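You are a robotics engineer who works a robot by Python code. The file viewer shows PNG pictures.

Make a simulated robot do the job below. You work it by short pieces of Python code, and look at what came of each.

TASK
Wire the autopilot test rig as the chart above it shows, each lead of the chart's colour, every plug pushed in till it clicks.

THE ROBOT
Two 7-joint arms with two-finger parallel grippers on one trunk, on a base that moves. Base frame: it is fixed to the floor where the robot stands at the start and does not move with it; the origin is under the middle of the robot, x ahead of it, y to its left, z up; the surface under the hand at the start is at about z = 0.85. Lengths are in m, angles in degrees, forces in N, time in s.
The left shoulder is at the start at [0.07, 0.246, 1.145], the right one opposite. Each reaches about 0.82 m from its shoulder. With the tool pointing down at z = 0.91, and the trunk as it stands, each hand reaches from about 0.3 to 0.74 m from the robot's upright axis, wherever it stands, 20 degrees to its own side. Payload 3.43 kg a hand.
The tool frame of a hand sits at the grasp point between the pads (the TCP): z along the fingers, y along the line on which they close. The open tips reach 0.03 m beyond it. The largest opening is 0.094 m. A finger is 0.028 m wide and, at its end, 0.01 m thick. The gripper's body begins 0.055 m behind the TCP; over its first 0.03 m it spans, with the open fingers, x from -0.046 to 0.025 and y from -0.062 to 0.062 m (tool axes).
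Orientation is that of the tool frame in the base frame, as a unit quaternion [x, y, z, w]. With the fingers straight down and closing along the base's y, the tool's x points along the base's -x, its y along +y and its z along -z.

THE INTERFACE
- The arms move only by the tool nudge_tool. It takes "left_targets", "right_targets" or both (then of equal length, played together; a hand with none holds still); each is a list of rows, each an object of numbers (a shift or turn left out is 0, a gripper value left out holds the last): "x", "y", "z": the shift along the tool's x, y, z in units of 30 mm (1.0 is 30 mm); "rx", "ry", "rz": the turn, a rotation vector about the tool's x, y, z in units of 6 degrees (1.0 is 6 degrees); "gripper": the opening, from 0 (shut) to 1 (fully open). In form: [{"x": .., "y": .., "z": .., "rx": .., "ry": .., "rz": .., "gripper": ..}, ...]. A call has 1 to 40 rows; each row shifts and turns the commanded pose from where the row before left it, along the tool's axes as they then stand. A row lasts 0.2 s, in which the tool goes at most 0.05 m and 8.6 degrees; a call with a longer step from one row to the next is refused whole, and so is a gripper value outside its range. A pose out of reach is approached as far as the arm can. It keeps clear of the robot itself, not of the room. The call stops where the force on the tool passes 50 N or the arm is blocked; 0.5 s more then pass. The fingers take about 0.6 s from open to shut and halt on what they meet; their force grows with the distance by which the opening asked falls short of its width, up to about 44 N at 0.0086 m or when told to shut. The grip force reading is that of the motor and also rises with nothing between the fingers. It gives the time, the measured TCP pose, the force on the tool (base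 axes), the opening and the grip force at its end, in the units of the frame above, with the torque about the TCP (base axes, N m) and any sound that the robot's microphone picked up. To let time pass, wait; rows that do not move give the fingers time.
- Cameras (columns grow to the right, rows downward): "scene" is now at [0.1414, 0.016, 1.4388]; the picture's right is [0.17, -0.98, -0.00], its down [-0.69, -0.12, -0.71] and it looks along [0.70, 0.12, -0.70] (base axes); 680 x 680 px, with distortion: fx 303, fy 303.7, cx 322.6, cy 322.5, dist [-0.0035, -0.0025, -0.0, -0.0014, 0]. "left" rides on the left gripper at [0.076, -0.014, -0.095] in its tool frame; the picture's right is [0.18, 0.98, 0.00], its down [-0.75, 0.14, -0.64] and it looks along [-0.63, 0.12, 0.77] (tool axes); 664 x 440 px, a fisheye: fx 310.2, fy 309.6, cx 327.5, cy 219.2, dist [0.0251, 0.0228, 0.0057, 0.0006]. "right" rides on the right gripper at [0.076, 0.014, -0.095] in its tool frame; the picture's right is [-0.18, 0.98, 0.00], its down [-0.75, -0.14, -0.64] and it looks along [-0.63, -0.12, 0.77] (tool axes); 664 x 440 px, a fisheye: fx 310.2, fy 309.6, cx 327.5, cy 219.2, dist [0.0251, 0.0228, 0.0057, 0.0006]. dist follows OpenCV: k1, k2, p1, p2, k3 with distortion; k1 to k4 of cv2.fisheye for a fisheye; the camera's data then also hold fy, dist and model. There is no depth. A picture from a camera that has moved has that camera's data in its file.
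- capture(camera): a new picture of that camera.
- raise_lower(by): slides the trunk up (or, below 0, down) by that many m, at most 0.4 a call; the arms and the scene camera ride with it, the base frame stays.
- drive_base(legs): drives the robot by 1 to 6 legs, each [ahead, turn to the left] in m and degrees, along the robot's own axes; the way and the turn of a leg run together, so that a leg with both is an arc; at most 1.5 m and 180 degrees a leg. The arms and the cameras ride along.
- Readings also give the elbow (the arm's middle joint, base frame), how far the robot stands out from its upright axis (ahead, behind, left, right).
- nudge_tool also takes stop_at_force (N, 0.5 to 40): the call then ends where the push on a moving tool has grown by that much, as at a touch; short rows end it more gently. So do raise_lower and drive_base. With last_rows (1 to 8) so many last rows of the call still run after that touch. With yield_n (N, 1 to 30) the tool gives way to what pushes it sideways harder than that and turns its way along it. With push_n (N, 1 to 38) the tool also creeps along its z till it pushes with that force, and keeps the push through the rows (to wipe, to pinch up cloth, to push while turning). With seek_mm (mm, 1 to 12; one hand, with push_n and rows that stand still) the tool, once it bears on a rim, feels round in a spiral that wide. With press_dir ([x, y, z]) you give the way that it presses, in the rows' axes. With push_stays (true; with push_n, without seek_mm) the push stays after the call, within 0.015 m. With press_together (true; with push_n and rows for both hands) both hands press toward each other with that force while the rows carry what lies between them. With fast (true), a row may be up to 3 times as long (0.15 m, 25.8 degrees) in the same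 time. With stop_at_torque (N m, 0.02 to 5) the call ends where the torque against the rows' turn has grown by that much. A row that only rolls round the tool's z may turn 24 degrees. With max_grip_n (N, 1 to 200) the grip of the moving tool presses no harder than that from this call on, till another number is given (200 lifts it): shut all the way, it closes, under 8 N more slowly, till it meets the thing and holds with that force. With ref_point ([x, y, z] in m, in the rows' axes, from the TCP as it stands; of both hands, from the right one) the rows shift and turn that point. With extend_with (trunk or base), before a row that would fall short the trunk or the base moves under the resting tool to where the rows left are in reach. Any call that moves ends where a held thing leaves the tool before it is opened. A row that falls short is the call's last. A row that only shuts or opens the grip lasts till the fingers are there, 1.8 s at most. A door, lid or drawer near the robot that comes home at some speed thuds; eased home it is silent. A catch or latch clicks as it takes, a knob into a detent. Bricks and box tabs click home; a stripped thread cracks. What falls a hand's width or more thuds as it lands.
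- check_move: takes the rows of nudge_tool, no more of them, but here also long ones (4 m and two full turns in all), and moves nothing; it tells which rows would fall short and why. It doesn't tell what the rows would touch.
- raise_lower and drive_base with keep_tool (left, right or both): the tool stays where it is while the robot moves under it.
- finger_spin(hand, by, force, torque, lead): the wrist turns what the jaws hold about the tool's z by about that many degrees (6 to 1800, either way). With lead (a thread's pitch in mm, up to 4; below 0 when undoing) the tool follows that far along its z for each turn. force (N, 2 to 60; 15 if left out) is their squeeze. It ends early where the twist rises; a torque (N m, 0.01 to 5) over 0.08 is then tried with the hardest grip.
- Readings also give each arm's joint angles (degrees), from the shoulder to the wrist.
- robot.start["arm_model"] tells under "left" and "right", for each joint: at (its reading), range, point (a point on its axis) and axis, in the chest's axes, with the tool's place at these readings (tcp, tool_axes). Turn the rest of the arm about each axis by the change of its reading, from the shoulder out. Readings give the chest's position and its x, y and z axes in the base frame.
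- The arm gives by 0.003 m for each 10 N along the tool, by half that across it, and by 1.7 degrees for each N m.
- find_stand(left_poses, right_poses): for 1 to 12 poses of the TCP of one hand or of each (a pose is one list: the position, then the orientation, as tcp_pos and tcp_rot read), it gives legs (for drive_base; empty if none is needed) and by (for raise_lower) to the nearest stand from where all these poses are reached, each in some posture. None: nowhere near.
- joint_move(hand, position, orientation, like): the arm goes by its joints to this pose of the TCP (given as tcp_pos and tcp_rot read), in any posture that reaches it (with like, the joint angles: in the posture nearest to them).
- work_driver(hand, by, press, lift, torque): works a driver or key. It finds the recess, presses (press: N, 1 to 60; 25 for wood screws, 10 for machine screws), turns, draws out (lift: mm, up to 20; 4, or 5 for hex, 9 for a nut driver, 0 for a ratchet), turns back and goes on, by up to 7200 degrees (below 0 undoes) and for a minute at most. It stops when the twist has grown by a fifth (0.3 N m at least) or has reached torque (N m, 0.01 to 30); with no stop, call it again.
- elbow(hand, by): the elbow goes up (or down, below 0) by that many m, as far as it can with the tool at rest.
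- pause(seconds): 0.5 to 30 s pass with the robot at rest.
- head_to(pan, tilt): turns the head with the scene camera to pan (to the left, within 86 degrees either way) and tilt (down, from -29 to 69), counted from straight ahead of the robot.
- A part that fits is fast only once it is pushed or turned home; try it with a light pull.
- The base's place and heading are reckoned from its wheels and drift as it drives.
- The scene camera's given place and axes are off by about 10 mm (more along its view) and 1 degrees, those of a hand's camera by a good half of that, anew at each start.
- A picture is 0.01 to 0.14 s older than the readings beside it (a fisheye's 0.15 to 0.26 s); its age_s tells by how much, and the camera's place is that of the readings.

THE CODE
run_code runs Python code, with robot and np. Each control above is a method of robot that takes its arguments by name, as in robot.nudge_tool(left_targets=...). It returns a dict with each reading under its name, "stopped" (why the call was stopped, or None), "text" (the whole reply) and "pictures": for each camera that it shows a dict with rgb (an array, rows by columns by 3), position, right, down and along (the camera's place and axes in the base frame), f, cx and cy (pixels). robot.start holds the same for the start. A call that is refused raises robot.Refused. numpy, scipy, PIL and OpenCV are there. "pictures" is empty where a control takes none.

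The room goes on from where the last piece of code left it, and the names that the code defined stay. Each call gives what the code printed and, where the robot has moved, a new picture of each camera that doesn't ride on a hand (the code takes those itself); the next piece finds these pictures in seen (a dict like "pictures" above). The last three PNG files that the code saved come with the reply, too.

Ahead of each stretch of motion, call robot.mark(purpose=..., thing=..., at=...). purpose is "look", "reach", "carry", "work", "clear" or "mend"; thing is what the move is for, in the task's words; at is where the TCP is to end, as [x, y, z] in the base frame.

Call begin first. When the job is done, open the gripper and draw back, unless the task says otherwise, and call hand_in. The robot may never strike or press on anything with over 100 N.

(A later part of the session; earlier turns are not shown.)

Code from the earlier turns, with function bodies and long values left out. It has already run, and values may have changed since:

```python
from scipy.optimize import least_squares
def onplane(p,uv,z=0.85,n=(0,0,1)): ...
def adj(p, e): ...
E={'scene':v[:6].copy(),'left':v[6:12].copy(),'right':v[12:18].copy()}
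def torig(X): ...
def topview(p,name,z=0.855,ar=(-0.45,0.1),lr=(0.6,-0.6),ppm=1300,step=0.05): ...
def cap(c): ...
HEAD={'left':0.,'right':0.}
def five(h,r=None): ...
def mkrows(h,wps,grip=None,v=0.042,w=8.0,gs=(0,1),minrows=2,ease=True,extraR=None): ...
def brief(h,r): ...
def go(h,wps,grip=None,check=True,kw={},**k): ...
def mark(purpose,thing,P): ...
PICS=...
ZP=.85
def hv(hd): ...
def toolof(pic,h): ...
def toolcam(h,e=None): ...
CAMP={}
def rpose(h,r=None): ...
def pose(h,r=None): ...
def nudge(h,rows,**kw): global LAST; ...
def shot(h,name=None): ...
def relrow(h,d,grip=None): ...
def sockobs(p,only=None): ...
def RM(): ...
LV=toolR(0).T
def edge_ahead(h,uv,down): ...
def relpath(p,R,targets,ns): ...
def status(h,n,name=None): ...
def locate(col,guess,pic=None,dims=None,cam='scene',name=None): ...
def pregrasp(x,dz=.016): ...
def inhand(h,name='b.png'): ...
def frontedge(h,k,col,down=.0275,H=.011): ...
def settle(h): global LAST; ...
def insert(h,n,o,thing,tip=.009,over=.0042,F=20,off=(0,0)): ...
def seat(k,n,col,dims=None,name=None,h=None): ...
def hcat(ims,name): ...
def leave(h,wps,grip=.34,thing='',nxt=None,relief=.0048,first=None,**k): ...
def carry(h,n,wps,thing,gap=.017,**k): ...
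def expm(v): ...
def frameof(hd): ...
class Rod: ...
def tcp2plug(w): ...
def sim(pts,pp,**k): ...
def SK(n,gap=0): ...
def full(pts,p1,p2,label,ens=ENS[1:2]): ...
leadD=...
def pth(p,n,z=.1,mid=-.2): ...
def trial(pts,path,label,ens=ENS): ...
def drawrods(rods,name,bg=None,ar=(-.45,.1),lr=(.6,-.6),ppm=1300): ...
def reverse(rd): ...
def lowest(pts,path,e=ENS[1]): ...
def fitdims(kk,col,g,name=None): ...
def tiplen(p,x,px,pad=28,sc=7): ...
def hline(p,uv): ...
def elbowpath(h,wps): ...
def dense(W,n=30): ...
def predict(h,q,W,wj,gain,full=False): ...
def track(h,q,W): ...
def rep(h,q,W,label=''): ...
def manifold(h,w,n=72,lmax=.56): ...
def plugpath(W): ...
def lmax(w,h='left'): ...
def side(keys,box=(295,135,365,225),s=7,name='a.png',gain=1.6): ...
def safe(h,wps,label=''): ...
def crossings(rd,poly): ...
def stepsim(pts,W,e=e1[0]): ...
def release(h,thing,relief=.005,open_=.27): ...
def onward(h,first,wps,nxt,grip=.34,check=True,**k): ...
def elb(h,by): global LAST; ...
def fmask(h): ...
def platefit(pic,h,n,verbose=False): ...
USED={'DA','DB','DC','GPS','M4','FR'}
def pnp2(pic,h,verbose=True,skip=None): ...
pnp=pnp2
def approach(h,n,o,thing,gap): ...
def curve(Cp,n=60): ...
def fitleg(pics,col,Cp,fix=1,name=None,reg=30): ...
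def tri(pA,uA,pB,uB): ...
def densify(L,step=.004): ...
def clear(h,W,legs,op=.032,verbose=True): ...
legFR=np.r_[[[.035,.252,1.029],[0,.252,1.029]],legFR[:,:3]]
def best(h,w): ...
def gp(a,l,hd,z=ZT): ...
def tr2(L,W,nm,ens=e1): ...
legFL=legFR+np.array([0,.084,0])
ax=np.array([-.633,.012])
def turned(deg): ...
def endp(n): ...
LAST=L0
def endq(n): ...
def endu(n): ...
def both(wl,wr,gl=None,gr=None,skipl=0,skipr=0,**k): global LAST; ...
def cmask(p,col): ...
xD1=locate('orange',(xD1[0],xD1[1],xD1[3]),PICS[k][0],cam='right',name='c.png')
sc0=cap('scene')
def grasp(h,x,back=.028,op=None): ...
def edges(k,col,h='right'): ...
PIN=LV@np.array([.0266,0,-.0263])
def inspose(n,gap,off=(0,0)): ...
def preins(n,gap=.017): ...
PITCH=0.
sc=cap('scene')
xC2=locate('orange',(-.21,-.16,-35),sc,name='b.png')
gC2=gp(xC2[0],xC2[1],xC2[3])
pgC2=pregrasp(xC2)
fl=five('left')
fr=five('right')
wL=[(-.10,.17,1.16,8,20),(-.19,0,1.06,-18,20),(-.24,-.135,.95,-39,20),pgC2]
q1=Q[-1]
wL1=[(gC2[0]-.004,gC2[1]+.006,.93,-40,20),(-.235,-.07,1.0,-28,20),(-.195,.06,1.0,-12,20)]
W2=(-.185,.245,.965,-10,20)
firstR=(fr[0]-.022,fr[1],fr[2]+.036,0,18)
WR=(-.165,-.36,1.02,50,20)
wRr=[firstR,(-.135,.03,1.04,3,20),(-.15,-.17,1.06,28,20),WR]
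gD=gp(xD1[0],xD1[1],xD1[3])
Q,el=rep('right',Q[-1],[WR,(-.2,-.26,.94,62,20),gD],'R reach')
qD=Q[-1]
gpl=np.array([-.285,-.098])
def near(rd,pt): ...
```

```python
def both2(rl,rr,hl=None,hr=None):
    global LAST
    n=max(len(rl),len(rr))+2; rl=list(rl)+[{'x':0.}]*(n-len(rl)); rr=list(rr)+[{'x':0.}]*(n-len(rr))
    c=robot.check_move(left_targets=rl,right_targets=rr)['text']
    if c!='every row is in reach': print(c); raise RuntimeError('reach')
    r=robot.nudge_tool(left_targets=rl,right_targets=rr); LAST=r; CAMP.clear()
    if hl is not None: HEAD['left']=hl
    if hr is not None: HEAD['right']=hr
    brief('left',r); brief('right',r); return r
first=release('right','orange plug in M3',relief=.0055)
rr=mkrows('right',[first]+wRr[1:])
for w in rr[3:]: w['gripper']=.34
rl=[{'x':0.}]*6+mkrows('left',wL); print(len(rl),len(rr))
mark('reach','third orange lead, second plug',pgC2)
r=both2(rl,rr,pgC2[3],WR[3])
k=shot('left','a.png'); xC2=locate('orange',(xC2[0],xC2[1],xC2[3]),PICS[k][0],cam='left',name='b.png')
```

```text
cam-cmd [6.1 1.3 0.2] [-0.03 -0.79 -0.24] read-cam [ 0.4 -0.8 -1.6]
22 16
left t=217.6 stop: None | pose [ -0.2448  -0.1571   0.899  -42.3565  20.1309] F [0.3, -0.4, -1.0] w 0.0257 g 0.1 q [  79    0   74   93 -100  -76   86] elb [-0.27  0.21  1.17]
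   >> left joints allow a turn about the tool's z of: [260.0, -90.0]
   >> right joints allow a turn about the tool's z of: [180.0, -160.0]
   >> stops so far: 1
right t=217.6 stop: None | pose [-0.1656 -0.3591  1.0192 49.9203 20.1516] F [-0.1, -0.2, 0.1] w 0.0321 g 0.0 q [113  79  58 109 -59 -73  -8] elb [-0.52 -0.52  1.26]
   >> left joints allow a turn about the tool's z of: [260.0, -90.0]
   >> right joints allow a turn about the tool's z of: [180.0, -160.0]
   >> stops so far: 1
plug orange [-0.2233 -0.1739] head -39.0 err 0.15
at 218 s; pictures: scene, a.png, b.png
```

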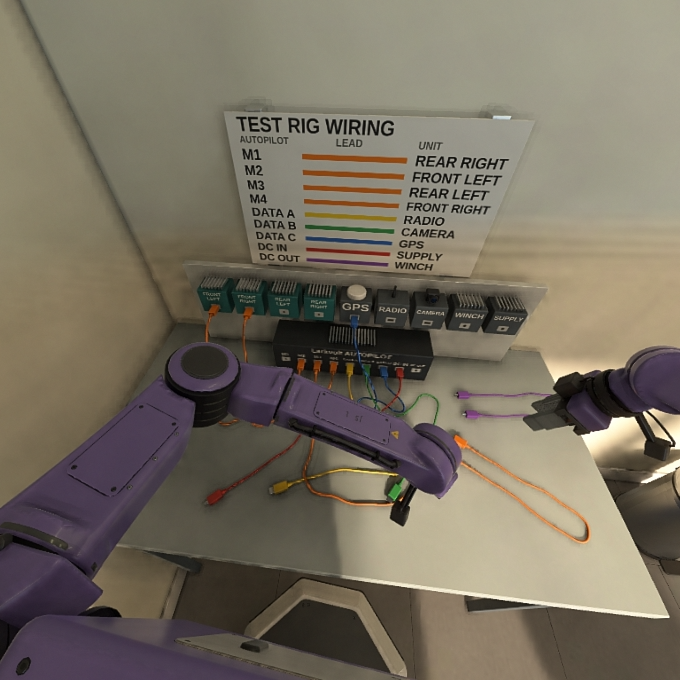

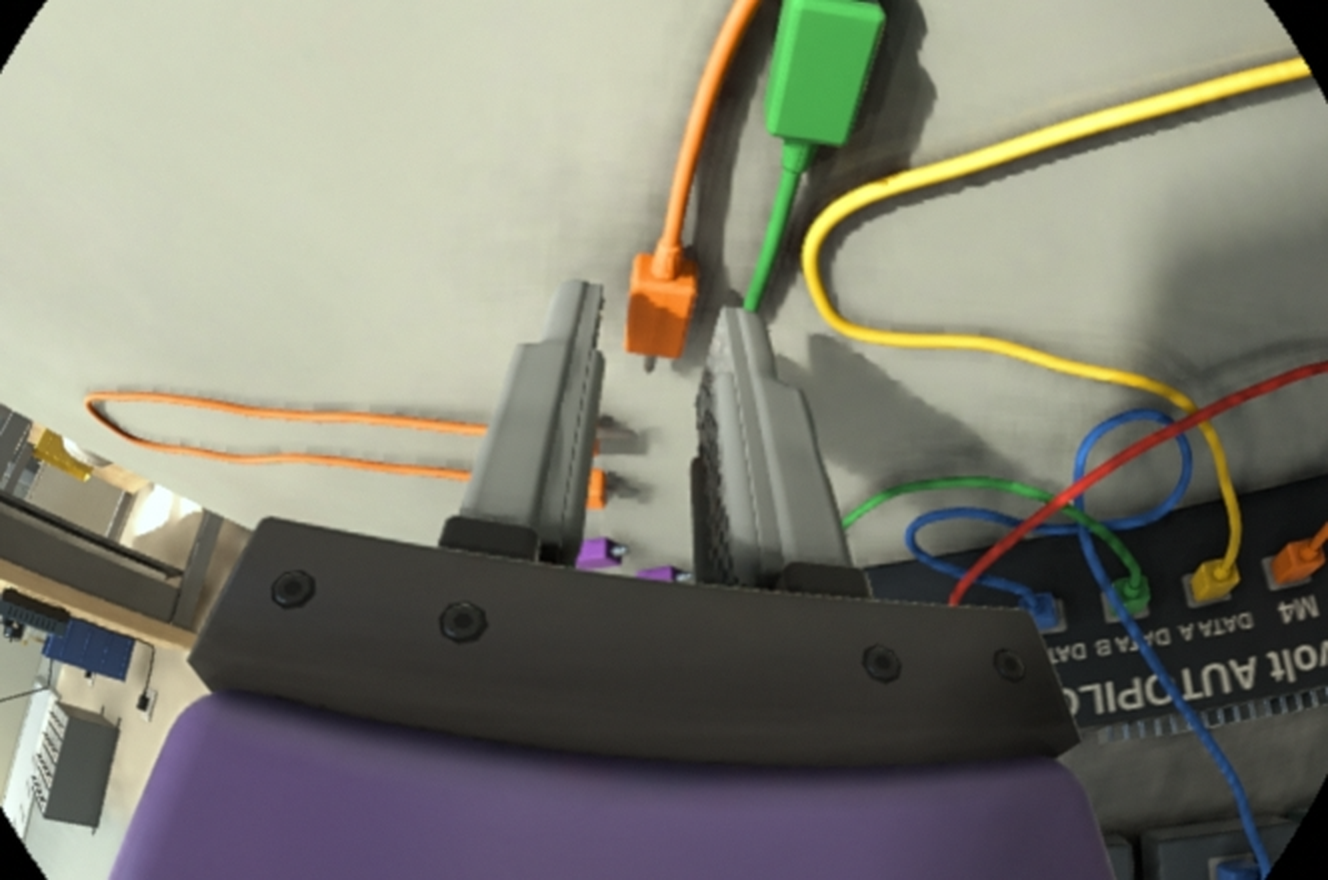

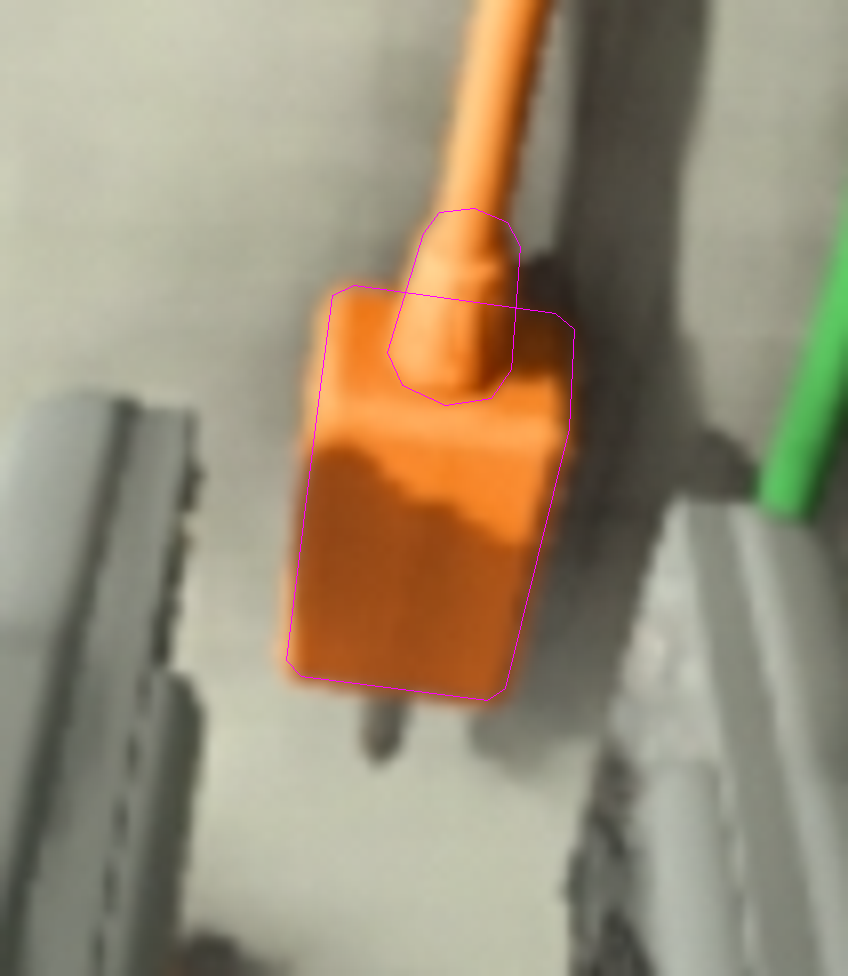

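```python
p=adj(PICS[k][0],E['left']); Xg=torig(onplane(p,np.array([[750,308],[770,250],[790,185]])/2.-.25,.852))
nrm=np.array([-np.sin(np.radians(xC2[3])),np.cos(np.radians(xC2[3]))])
print(np.round(Xg,4),'lateral',np.round((Xg[:,:2]-xC2[:2])@nrm,4),'along',np.round((Xg[:,:2]-xC2[:2])@hv(xC2[3])[:2],4))
```

```text
[[-0.2199 -0.1463  0.852 ]
 [-0.2365 -0.1331  0.852 ]
 [-0.2521 -0.1213  0.852 ]] lateral [0.0235 0.0234 0.0228] along [-0.0147 -0.0358 -0.0554]
at 218 s; pictures: none, as the robot has not moved
```

```python
def seat(h,k,col):
    global PIN,PITCH
    vf,vr,F,Rr,ln,sl=edges(k,col,h); ex=ln-.0262; dz=0. if abs(ex)<.0009 else ex/-sl
    PITCH=float(np.degrees(dz/.026)); PIN=LV@np.array([F+sl*dz+.0004,0,-.0278+dz])
    print('front %.4f rear %.4f len %.4f -> pitch %.1f'%(F,Rr,ln,PITCH),np.round(LV.T@PIN,4))
x=xC2.copy(); x[:2]-=.001*nrm
r=grasp('left',x,op=.228); settle('left'); k=inhand('left'); seat('left',k,'orange')
```

```text
cam-cmd [-0.9  0.7  6. ] [-0.03  0.04 -0.09] read-cam [ 0.2 -1.3 -0.2]
left t=220.6 stop: None | pose [ -0.2466  -0.1563   0.8834 -39.0828  19.9938] F [-0.6, 0.6, 1.0] w 0.0146 g 44.1 q [  77   -1   72   91 -102  -76   89] elb [-0.27  0.2   1.17]
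   >> left joints allow a turn about the tool's z of: [260.0, -100.0]
   >> a touch in row 10; it went on from row 12
   >> stops so far: 1
front 0.0287 rear 0.0022 len 0.0264 -> pitch 0.0 [ 0.0291  0.     -0.0278]
at 221 s; pictures: scene, b.png
```

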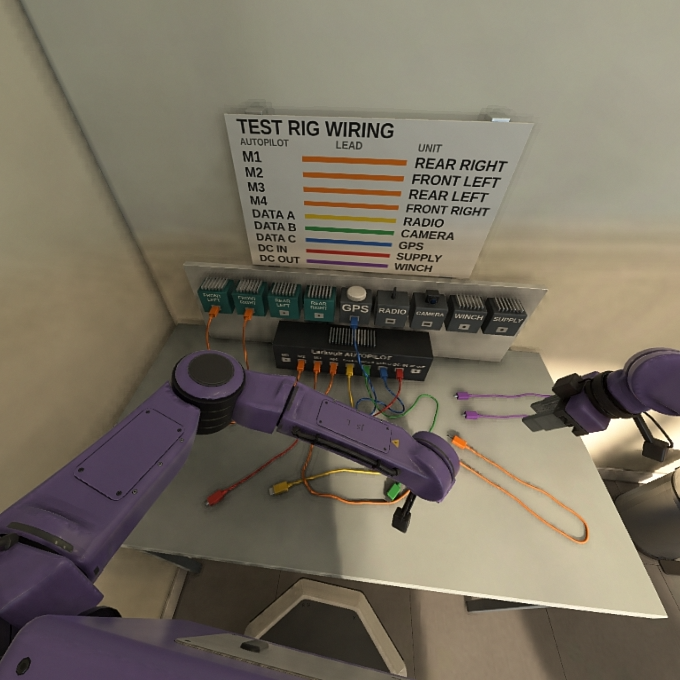

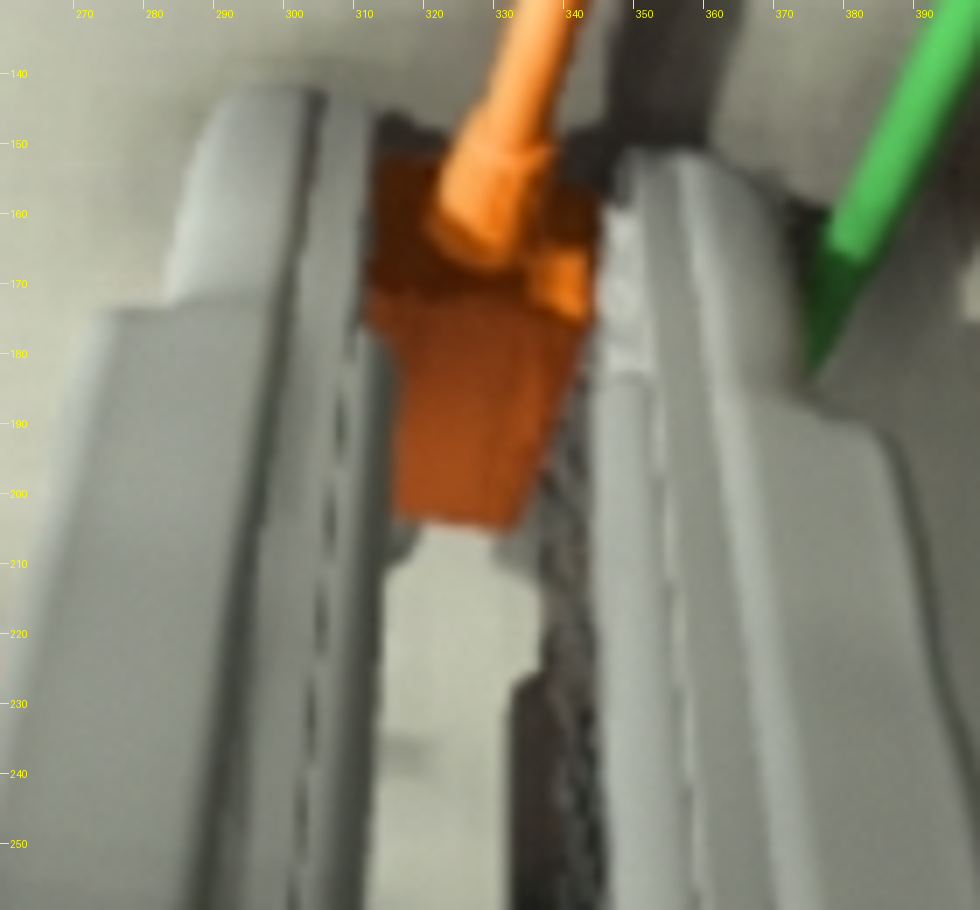

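```python
PIN_L=PIN.copy(); f=five('left')
wL1=[(f[0]-.004,f[1]+.002,.93,-38,20),(-.232,-.085,1.02,-26,20),(-.185,.06,1.045,-10,20)]
assert safe('left',wL1) or True; print(lmax(wL1[-1]))
mark('carry','orange lead from M3, second plug toward REAR LEFT',preins('RL',0))
r=go('left',wL1,v=.036)
S=[s for s in manifold('left',five('left'),72) if 100<s[1][0]<170 and s[2][2]>1.35]
W2=(-.185,.245,.975,0,20)
for m,q,e in sorted(S,key=lambda s:-s[1][1]):
    if -2<q[1]<22: print(np.round(q).astype(int),np.round(e,3),end=' '); Q,el=rep('left',q,[tuple(five('left')),W2]); v=el[-1][:2]-ax; print('      post-turn l %.3f'%(ax[1]+v[0]*np.sin(.21)+v[1]*np.cos(.21)))
```

```text
margins [72 22 66 20 62 71 62] q6 [-93. -76.] elb l max 0.401 end [ 98  40  79 124 -79 -93 108] [-0.3   0.4   1.27]
0.403
   cam-cmd [-1.7 -1.8  1.4] [-0.01 -0.13  0.16] read-cam [ 1.2  0.  -0.1]
left t=223.8 stop: None | pose [-0.1867  0.0582  1.0464 -9.8407 20.1256] F [0.2, -0.1, -0.1] w 0.0146 g 44.2 q [ 98  39  79 124 -80 -93 109] elb [-0.29  0.39  1.27]
   >> left joints allow a turn about the tool's z of: [280.0, -60.0]
   >> stops so far: 1
[137  19  43 124 -72 -51  99] [-0.336  0.318  1.434]  margins [ 28  42 104  11  65 113  71] q6 [-51. -44.] elb l max 0.441 end [142  44  14 132 -99 -44  98] [-0.38  0.44  1.39]
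      post-turn l 0.485
[141  16  40 124 -70 -46  97] [-0.345  0.302  1.448]  margins [ 26  39 107  11  63 118  71] q6 [-46. -37.] elb l max 0.415 end [ 144   37   10  132 -101  -37  100] [-0.37  0.42  1.42]
      post-turn l 0.460
[144  12  37 124 -68 -41  95] [-0.354  0.285  1.46 ]  margins [ 24  35 110  11  61 123  69] q6 [-41. -30.] elb l max 0.386 end [ 145   30    7  132 -103  -30  102] [-0.37  0.39  1.43]
      post-turn l 0.432
[146   8  35 124 -65 -37  92] [-0.365  0.268  1.47 ]  margins [ 22  31 112  11  58 127  65] q6 [-37. -23.] elb l max 0.353 end [ 146   23    5  132 -106  -23  107] [-0.37  0.35  1.45]
      post-turn l 0.401
[149   5  33 124 -61 -32  88] [-0.375  0.25   1.479]  margins [ 19  26 114  11  52 132  59] q6 [-32. -12.] elb l max 0.322 end [ 147   16    3  132 -112  -17  113] [-0.36  0.32  1.46]
      post-turn l 0.371
[151   1  31 124 -56 -28  83] [-0.386  0.232  1.485]  margins [ 17   4 116  11  87 136  84] q6 [-28.  20.] elb l max 0.235 end [145 -19  -8 132 -72  20  76] [-0.37  0.15  1.45]
      post-turn l 0.203
at 224 s; pictures: scene
```

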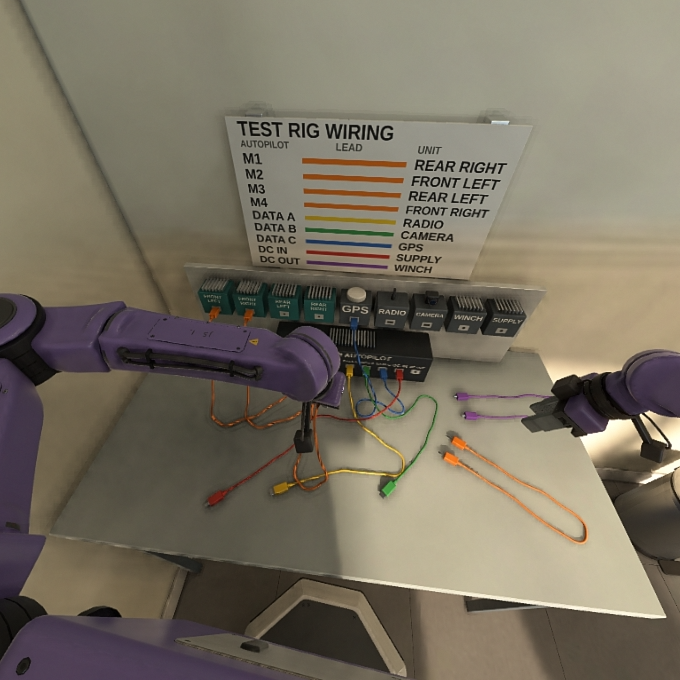

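```python
elb('left',1.464-LAST['left_elbow'][2])
W2=(-.175,.245,.985,0,20)
Q,el=rep('left',LAST['left_joint angles'],[tuple(five('left')),W2]); v=el[-1][:2]-ax; pl=ax[1]+v[0]*np.sin(.21)+v[1]*np.cos(.21); print('post-turn l %.3f'%pl, min(clear('left',[tuple(five('left')),W2],[legFR,legFL],.015,False)))
sc=cap('scene'); xD1=locate('orange',(xD1[0],xD1[1],xD1[3]),sc); pgD=pregrasp(xD1)
assert pl<.47 and Q[:,5].max()<-8
rl=mkrows('left',[W2],v=.034); rr=mkrows('right',[(-.195,-.27,.945,61,20),pgD])
mark('reach','fourth orange lead, first plug',pgD)
r=both2(rl,rr,0,pgD[3])
k=shot('right','a.png'); xD1=locate('orange',(xD1[0],xD1[1],xD1[3]),PICS[k][0],cam='right',name='b.png')
```

```text
left t=225.6 stop: None | pose [-0.1852  0.0585  1.0465 -9.8632 20.0832] F [0.6, 0.2, -0.1] w 0.0146 g 44.2 q [145  11  36 124 -66 -39  92] elb [-0.36  0.28  1.46]
   >> stops so far: 1
 margins [ 22  34 111  13  69 124  76] q6 [-40. -27.] elb l max 0.372 end [148  27   7 131 -95 -27  96] [-0.38  0.37  1.44]
post-turn l 0.418 (50, 'fing')
plug orange [-0.1902 -0.2209] head 63.9 err 0.24
left t=227.7 stop: None | pose [-0.1764  0.2466  0.9859  0.0064 19.9228] F [0.8, -0.5, -0.3] w 0.0146 g 44.3 q [148  27   6 131 -96 -27  96] elb [-0.37  0.37  1.44]
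   >> left joints allow a turn about the tool's z of: [340.0, -70.0]
   >> right joints allow a turn about the tool's z of: [300.0, -160.0]
   >> stops so far: 1
right t=227.7 stop: None | pose [-0.203  -0.2472  0.8995 63.8206 19.9598] F [-0.8, -0.3, 1.0] w 0.0321 g 0.2 q [ 99  64  51 114 -78 -49  -9] elb [-0.45 -0.5   1.24]
   >> left joints allow a turn about the tool's z of: [340.0, -70.0]
   >> right joints allow a turn about the tool's z of: [300.0, -160.0]
   >> stops so far: 1
plug orange [-0.1896 -0.2198] head 64.2 err 0.17
at 228 s; pictures: scene, a.png, b.png
```

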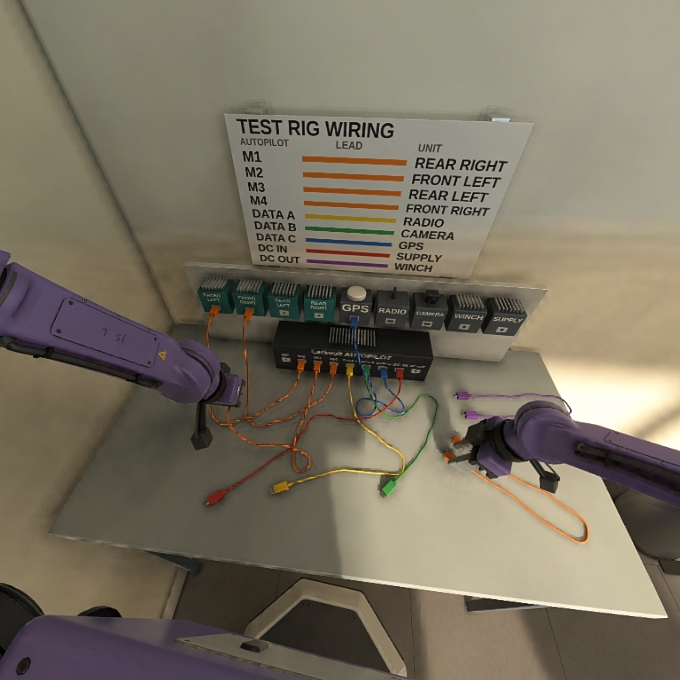

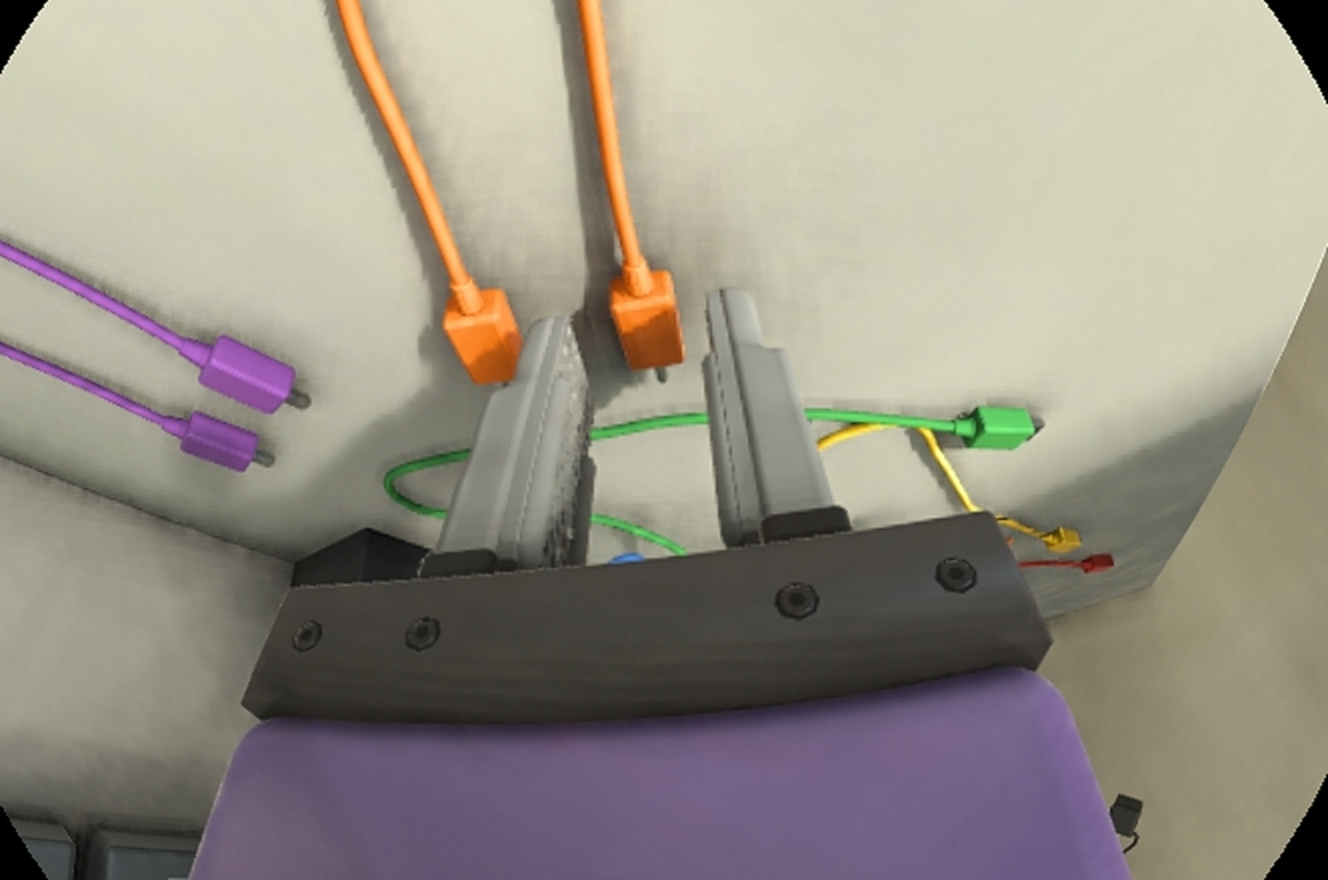

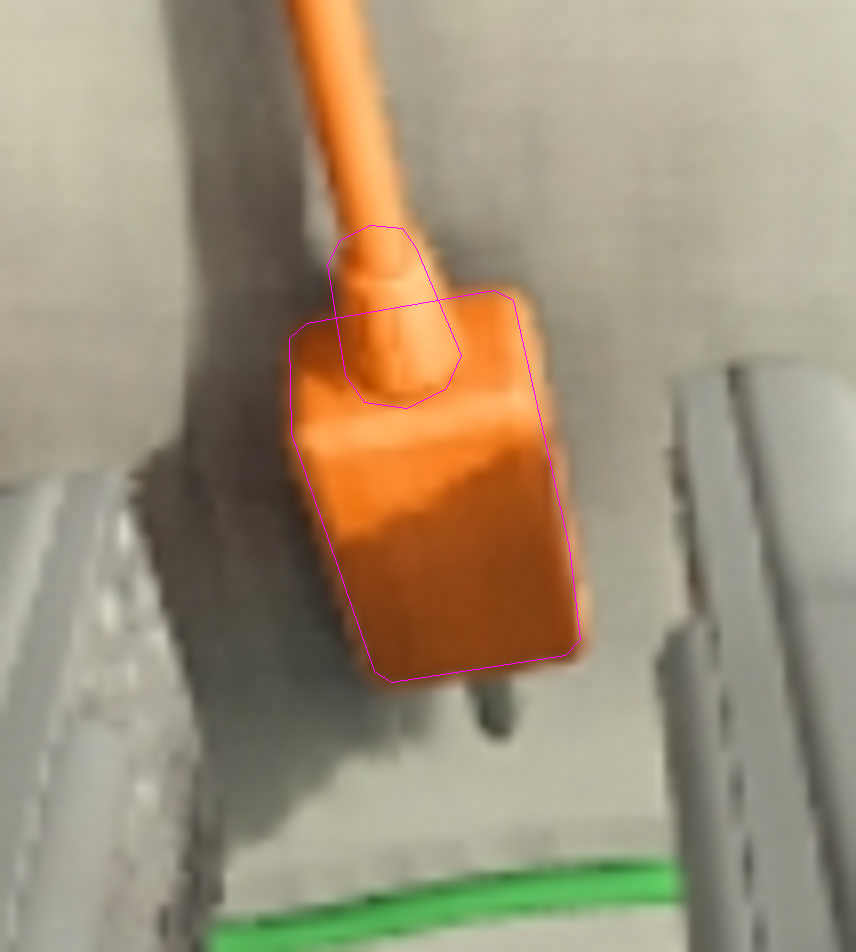

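```python
r=grasp('right',xD1); settle('right'); k=inhand('right'); seat('right',k,'orange')
sc=cap('scene'); topview(adj(sc,E['scene']),'a.png',ZP); xG=locate('green',(-.285,-.085,135),sc)
gpl=xG[:2]-.01*hv(xG[3])[:2]; gD=tuple(five('right'))
for w in ([(-.21,-.25,.93,55,18),(-.245,-.22,1.0,27,8),(-.24,-.11,1.06,8,5),(-.225,0,1.07,-8,10)],
          [(-.205,-.25,.93,55,18),(-.22,-.22,1.0,32,12),(-.215,-.11,1.06,14,10),(-.205,-.01,1.07,-5,12)]):
    rep('right',LAST['right_joint angles'],[gD]+w,'D c1')
    v=np.array(w[-1][:2])-ax; Rz=lambda d:np.array([[np.cos(d),-np.sin(d)],[np.sin(d),np.cos(d)]]); e=ax+Rz(np.radians(12))@v
    W=[gD]+w+[(e[0],e[1],w[-1][2],w[-1][3]+12,w[-1][4]),(-.14,.155,1.0,2,18),(-.09,.168,.942,0,20),preins('M1',.024),preins('M1',0)]
    sn=stepsim(leadD[::-1],W)
    for w_,rd in sn[3:]: print(np.round(w_,2),rd.free(),near(rd,gpl))
```

```text
cam-cmd [-0.8  0.3  5.8] [ 0.06 -0.02  0.14] read-cam [ 1.4  0.  -1.2]
right t=230.5 stop: None | pose [-0.2027 -0.2447  0.8832 64.2956 20.0666] F [-0.7, 0.0, 0.0] w 0.0148 g 44.1 q [ 97  62  51 112 -80 -46 -10] elb [-0.44 -0.49  1.24]
   >> right joints allow a turn about the tool's z of: [310.0, -160.0]
   >> a touch in row 8; it went on from row 11
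   >> stops so far: 1
front 0.0267 rear 0.0000 len 0.0266 -> pitch 0.0 [ 0.0271  0.     -0.0278]
plug green [-0.2795 -0.0859] head 135.3 err 0.15
D c1 margins [44 35 85 13 83 86 60] q6 [-78. -46.] elb l max -0.287 end [126  12  62 111 -51 -73 112] [-0.34 -0.29  1.4 ]
[-0.24 -0.23  0.99 29.78  8.7 ] [-0.144 -0.242  0.005 55.     1.   ] (np.float64(0.13), 115)
[-0.24 -0.19  1.02 20.01  6.51] [-0.127 -0.246  0.005 31.     2.   ] (np.float64(0.103), 146)
[-0.24 -0.13  1.05 11.17  5.13] [-0.118 -0.259  0.005 -1.     4.   ] (np.float64(0.045), 171)
[-0.23 -0.07  1.07  1.21  6.36] [ -0.119  -0.268   0.006 -21.      5.   ] (np.float64(0.013), 161)
[-0.23 -0.01  1.07 -7.57  9.8 ] [ -0.128  -0.271   0.006 -40.      6.   ] (np.float64(0.056), 65)
[-0.23  0.05  1.07 -1.18 10.  ] [ -0.145  -0.255   0.006 -52.      7.   ] (np.float64(0.02), 3)
[-0.23  0.1   1.07  3.92 10.43] [ -0.159  -0.227   0.006 -57.      7.   ] (np.float64(0.009), 2)
[-0.18  0.13  1.04  3.07 14.53] [ -0.166  -0.214   0.006 -61.      4.   ] (np.float64(0.026), 2)
[-0.14  0.16  1.    1.86 18.22] [ -0.169  -0.208   0.005 -65.      1.   ] (np.float64(0.04), 2)
[-0.1   0.17  0.95  0.09 19.93] [ -0.172  -0.205   0.005 -68.      0.   ] (np.float64(0.048), 1)
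[-0.05  0.17  0.92  0.   20.  ] [ -0.176  -0.2     0.005 -75.      0.   ] (np.float64(0.065), 1)
[-0.03  0.17  0.92  0.   20.  ] [ -0.179  -0.197   0.005 -79.      0.   ] (np.float64(0.073), 1)
D c1 margins [44 37 86 16 84 90 64] q6 [-74. -46.] elb l max -0.296 end [126  14  61 110 -54 -73 108] [-0.34 -0.3   1.4 ]
[-0.22 -0.21  1.01 29.74 11.66] [-0.127 -0.236  0.005 49.     2.   ] (np.float64(0.13), 130)
[-0.22 -0.16  1.04 21.27 10.41] [-0.1   -0.245  0.005 16.     3.   ] (np.float64(0.084), 159)
[-0.21 -0.1   1.06 11.83 10.07] [ -0.096  -0.257   0.006 -10.      5.   ] (np.float64(0.024), 150)
[-0.21 -0.04  1.07 -2.32 11.62] [ -0.099  -0.265   0.006 -31.      6.   ] (np.float64(0.028), 72)
[-0.21  0.02  1.07 -1.29 12.  ] [ -0.112  -0.26    0.006 -46.      7.   ] (np.float64(0.023), 3)
[-0.21  0.08  1.07  6.98 12.02] [ -0.13   -0.236   0.006 -54.      8.   ] (np.float64(0.012), 3)
[-0.18  0.13  1.04  4.77 14.74] [ -0.138  -0.22    0.006 -59.      4.   ] (np.float64(0.033), 2)
[-0.14  0.16  1.    1.91 18.1 ] [ -0.142  -0.213   0.005 -62.      1.   ] (np.float64(0.047), 2)
[-0.1   0.17  0.95  0.1  19.91] [ -0.144  -0.21    0.005 -65.      0.   ] (np.float64(0.055), 2)
[-0.05  0.17  0.92  0.   20.  ] [ -0.149  -0.205   0.005 -71.      0.   ] (np.float64(0.074), 1)
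[-0.03  0.17  0.92  0.   20.  ] [ -0.151  -0.202   0.005 -75.      0.   ] (np.float64(0.084), 1)
at 231 s; pictures: scene, b.png, a.png
```

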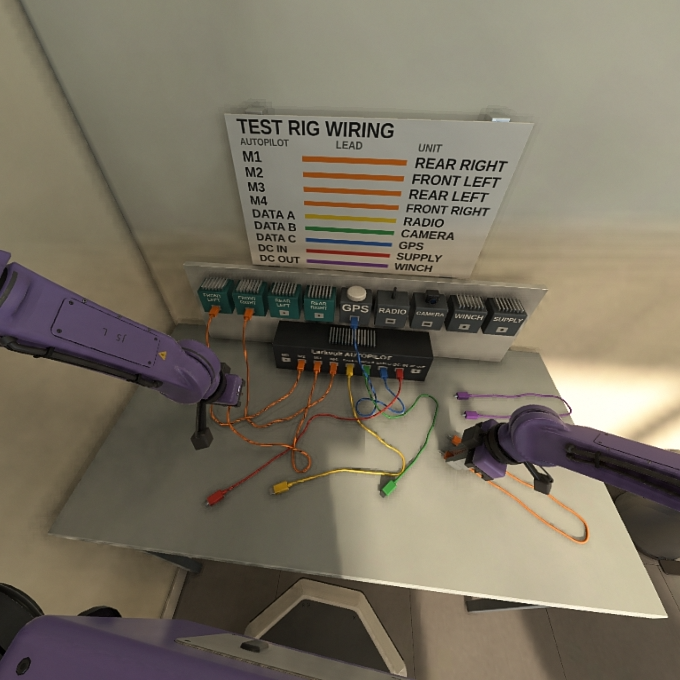

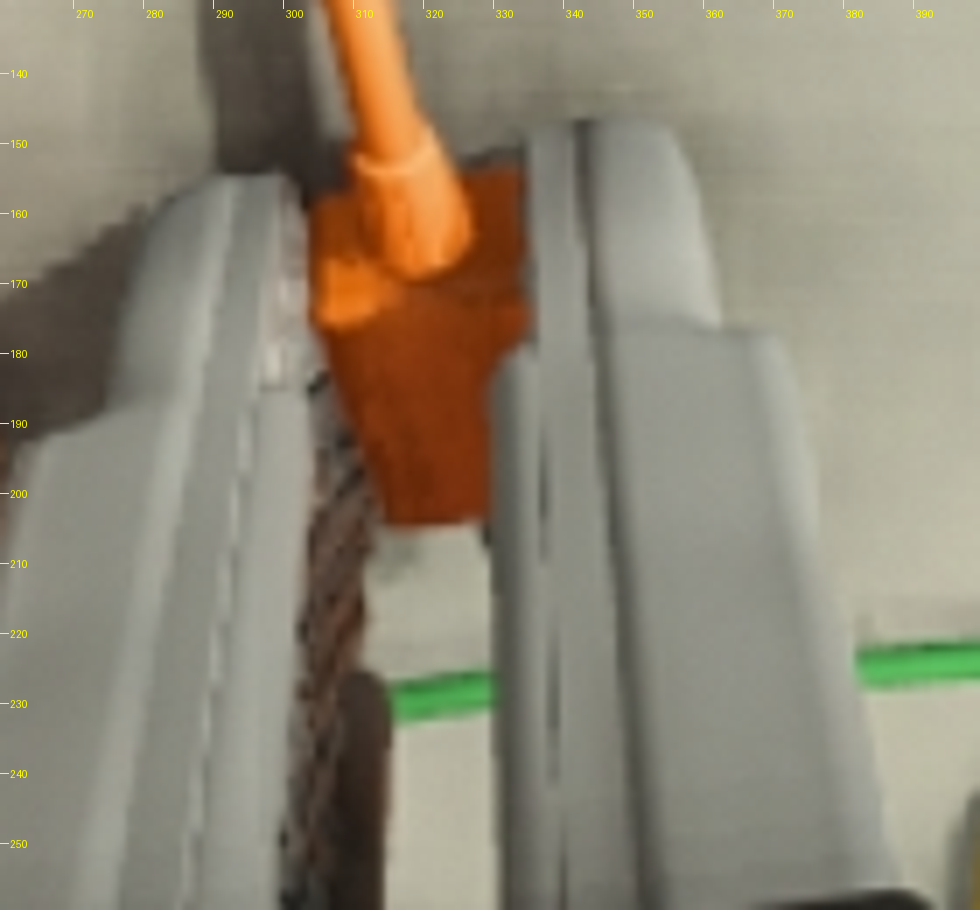

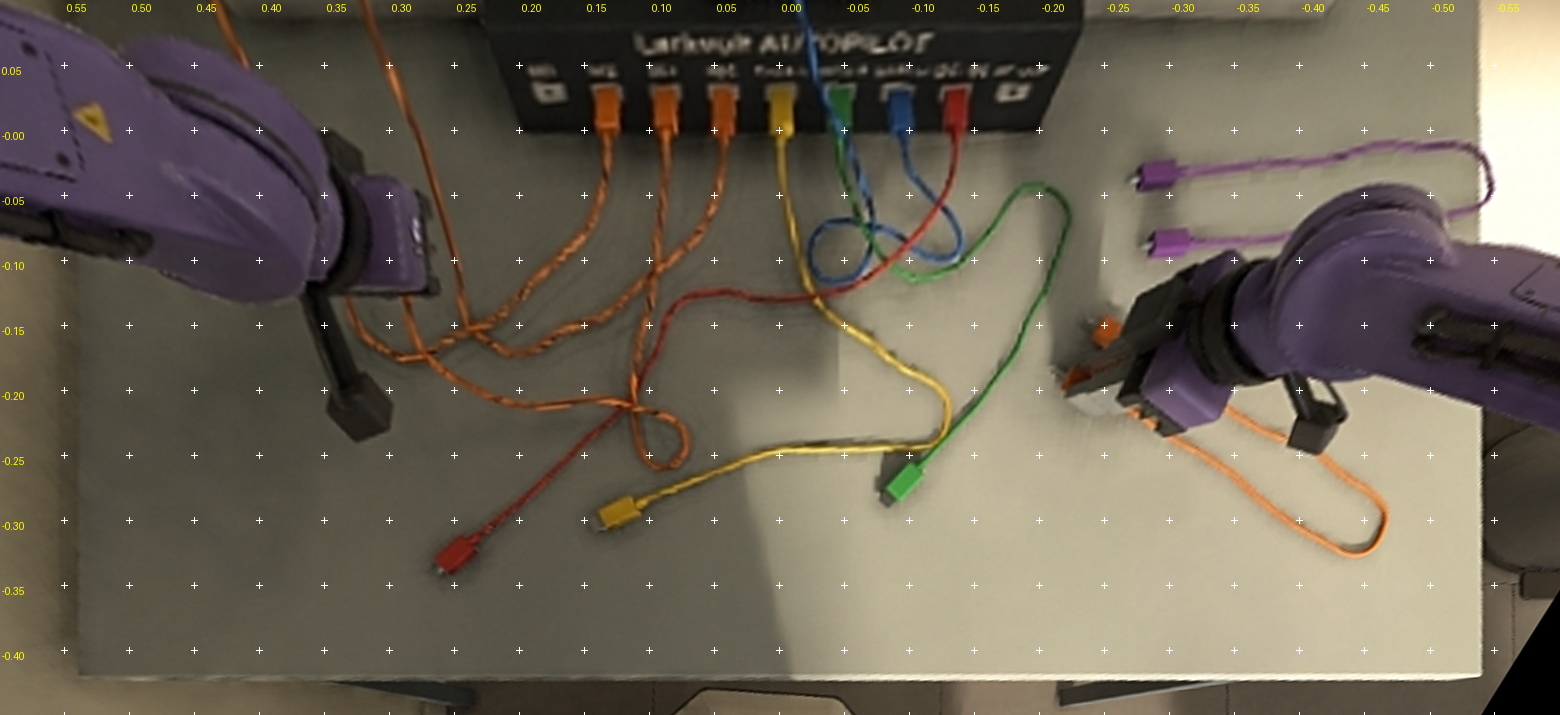

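```python
PIN_R=PIN.copy(); mark('carry','fourth orange lead, first plug to M1',preins('M1',0))
wD=[(-.21,-.25,.93,55,18),(-.245,-.22,1.0,27,8),(-.24,-.11,1.065,8,5),(-.225,0,1.08,-8,10)]
r=go('right',wD,v=.034,w=7)
if r['stopped'] is None:
    r=robot.drive_base(legs=[[0,11]]); LAST=r; CAMP.clear(); HEAD['left']+=11; HEAD['right']+=11; brief('left',r); brief('right',r); print(r['robot x, y, heading'],r['stands out'])
sc=cap('scene'); topview(adj(sc,E['scene']),'a.png',ZP); k=shot('right','b.png')
```

```text
cam-cmd [-1.1  0.9  1.6] [-0.05  0.12  0.09] read-cam [-0.  -0.5 -2.1]
right t=234.6 stop: None | pose [-0.2261  0.0009  1.0816 -7.9079  9.8901] F [-0.8, -1.5, -0.1] w 0.0148 g 44.1 q [128  12  62 111 -48 -74 111] elb [-0.35 -0.28  1.4 ]
   >> right joints allow a turn about the tool's z of: [100.0, -330.0]
   >> stops so far: 1
left t=236.3 stop: None | pose [-0.2298  0.3301  0.9856 11.1472 19.9088] F [-0.9, 0.1, -0.1] w 0.0146 g 43.7 q [148  27   6 131 -95 -27  96] elb [-0.45  0.42  1.44]
   >> stops so far: 1
right t=236.3 stop: None | pose [-0.2314  0.0811  1.0816  3.1389 10.0043] F [0.4, 0.3, -0.3] w 0.0148 g 44.6 q [128  12  62 111 -48 -74 111] elb [-0.3  -0.23  1.41]
   >> stops so far: 1
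[0.1825, -0.0265, 20.4] [0.463, 0.272, 0.445, 0.346]
at 236 s; pictures: scene, a.png, b.png
```

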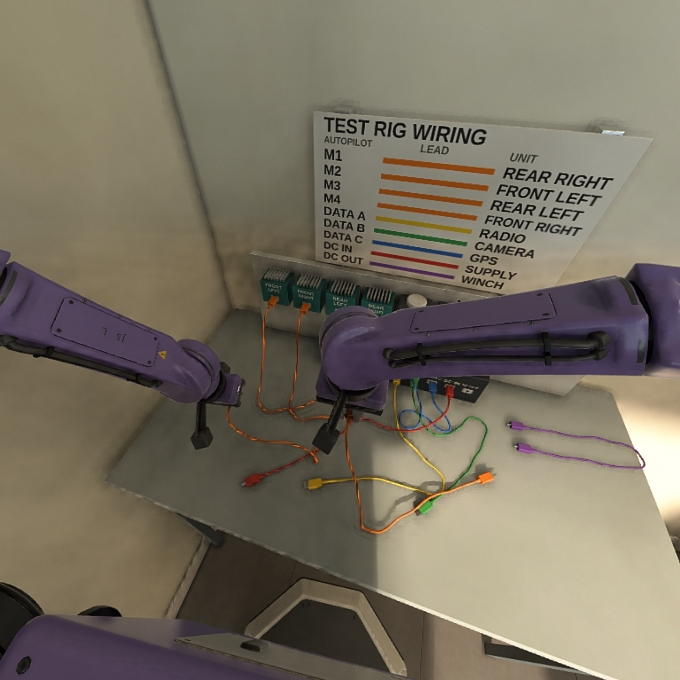

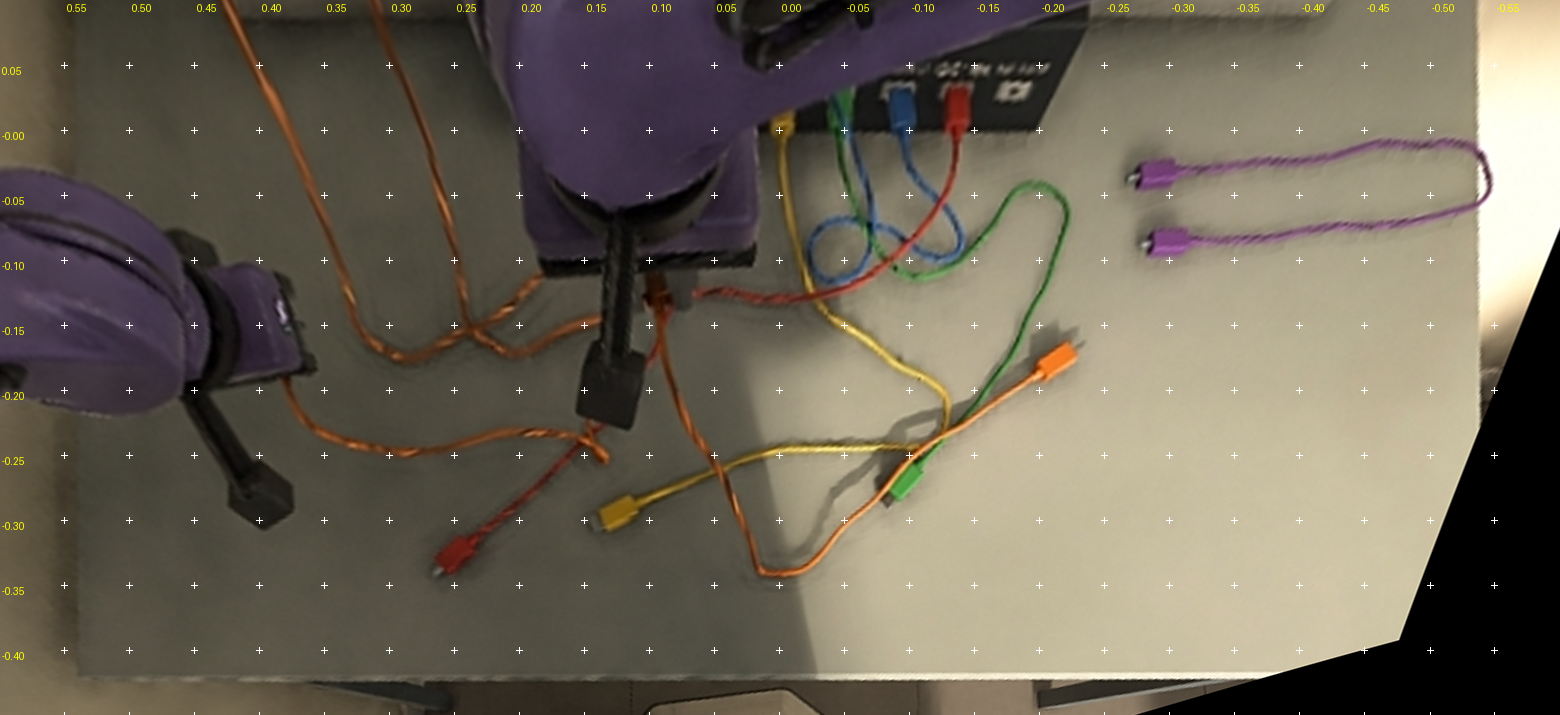

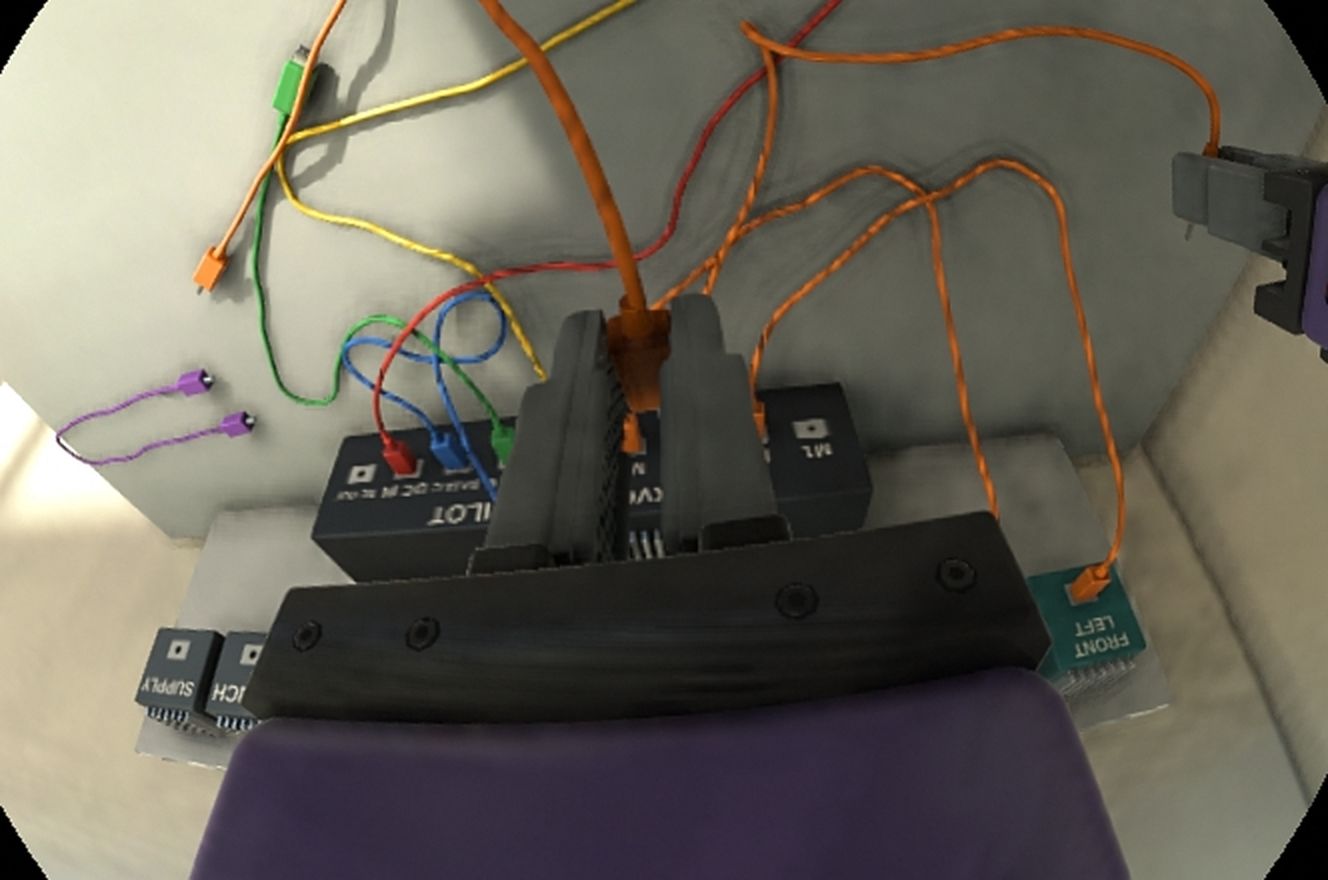

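```python
L_=[('purple',(-.087,-.283,91)),('purple',(-.036,-.275,97)),('red',(-.336,.259,131)),('yellow',(-.305,.14,115))]
A_=np.array([locate(c,g_,bg_)[:2] for bg_ in [sc0] for c,g_ in L_]); B_=np.array([locate(c,g_,sc)[:2] for c,g_ in L_])
so=least_squares(lambda t:((A_@Rz(t[2]).T+t[:2])-B_).ravel(),np.zeros(3)); print(np.round(so.x[:2]*1000,1),np.degrees(so.x[2]),np.round(so.fun*1000,1))
_=pnp(PICS[k][0],'right',2); kl=shot('left','a.png'); _=pnp(PICS[kl][0],'left',2)
```

```text
plug purple [-0.088  -0.2876] head 92.4 err 0.18
plug purple [-0.0378 -0.2785] head 99.8 err 0.19
plug red [-0.3359  0.2593] head 130.6 err 0.19
plug yellow [-0.3005  0.136 ] head 113.9 err 0.22
plug purple [-0.0873 -0.2869] head 93.6 err 0.17
plug purple [-0.0364 -0.2782] head 99.0 err 0.19
plug red [-0.3354  0.2594] head 129.2 err 0.21
plug yellow [-0.3018  0.1357] head 119.9 err 0.24
[0.2 0.7] 0.13440545553902053 [ 0.3 -0.2 -0.6  0.3 -0.9 -0.3  1.2  0.2]
M1 off [ 0.07 -0.09] q 0.104 vis 1.00 [ 22.  86. -89.  -2.  11.]
DCOUT off [0.24 0.05] q 0.077 vis 1.00 [  34.  133. -142.   -3.    0.]
SUPPLY off [-0.3   0.12] q 0.062 vis 1.00 [  69.  116. -172.    3.    3.]
pnp ['M1', 'DCOUT', 'SUPPLY'] res 0.16 corr [-0.9  0.6  2.5] [0.04 0.07 0.06]
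M1 off [ 0.01 -0.05] q 0.053 vis 1.00 [ 28.  88. -86.   3.  12.]
RL off [0.3  0.07] q 3432668.973 vis 0.29 [     52.      -4. -262420.     -69.     -11.]
RR off [0.02 0.06] q 0.040 vis 1.00 [ 59.  67. -61.  -1.  -0.]
pnp ['M1', 'RR'] res 0.06 corr [-1.3 -1.1 -0.2] [ 0.04 -0.06  0.09]
at 236 s; pictures: a.png
```

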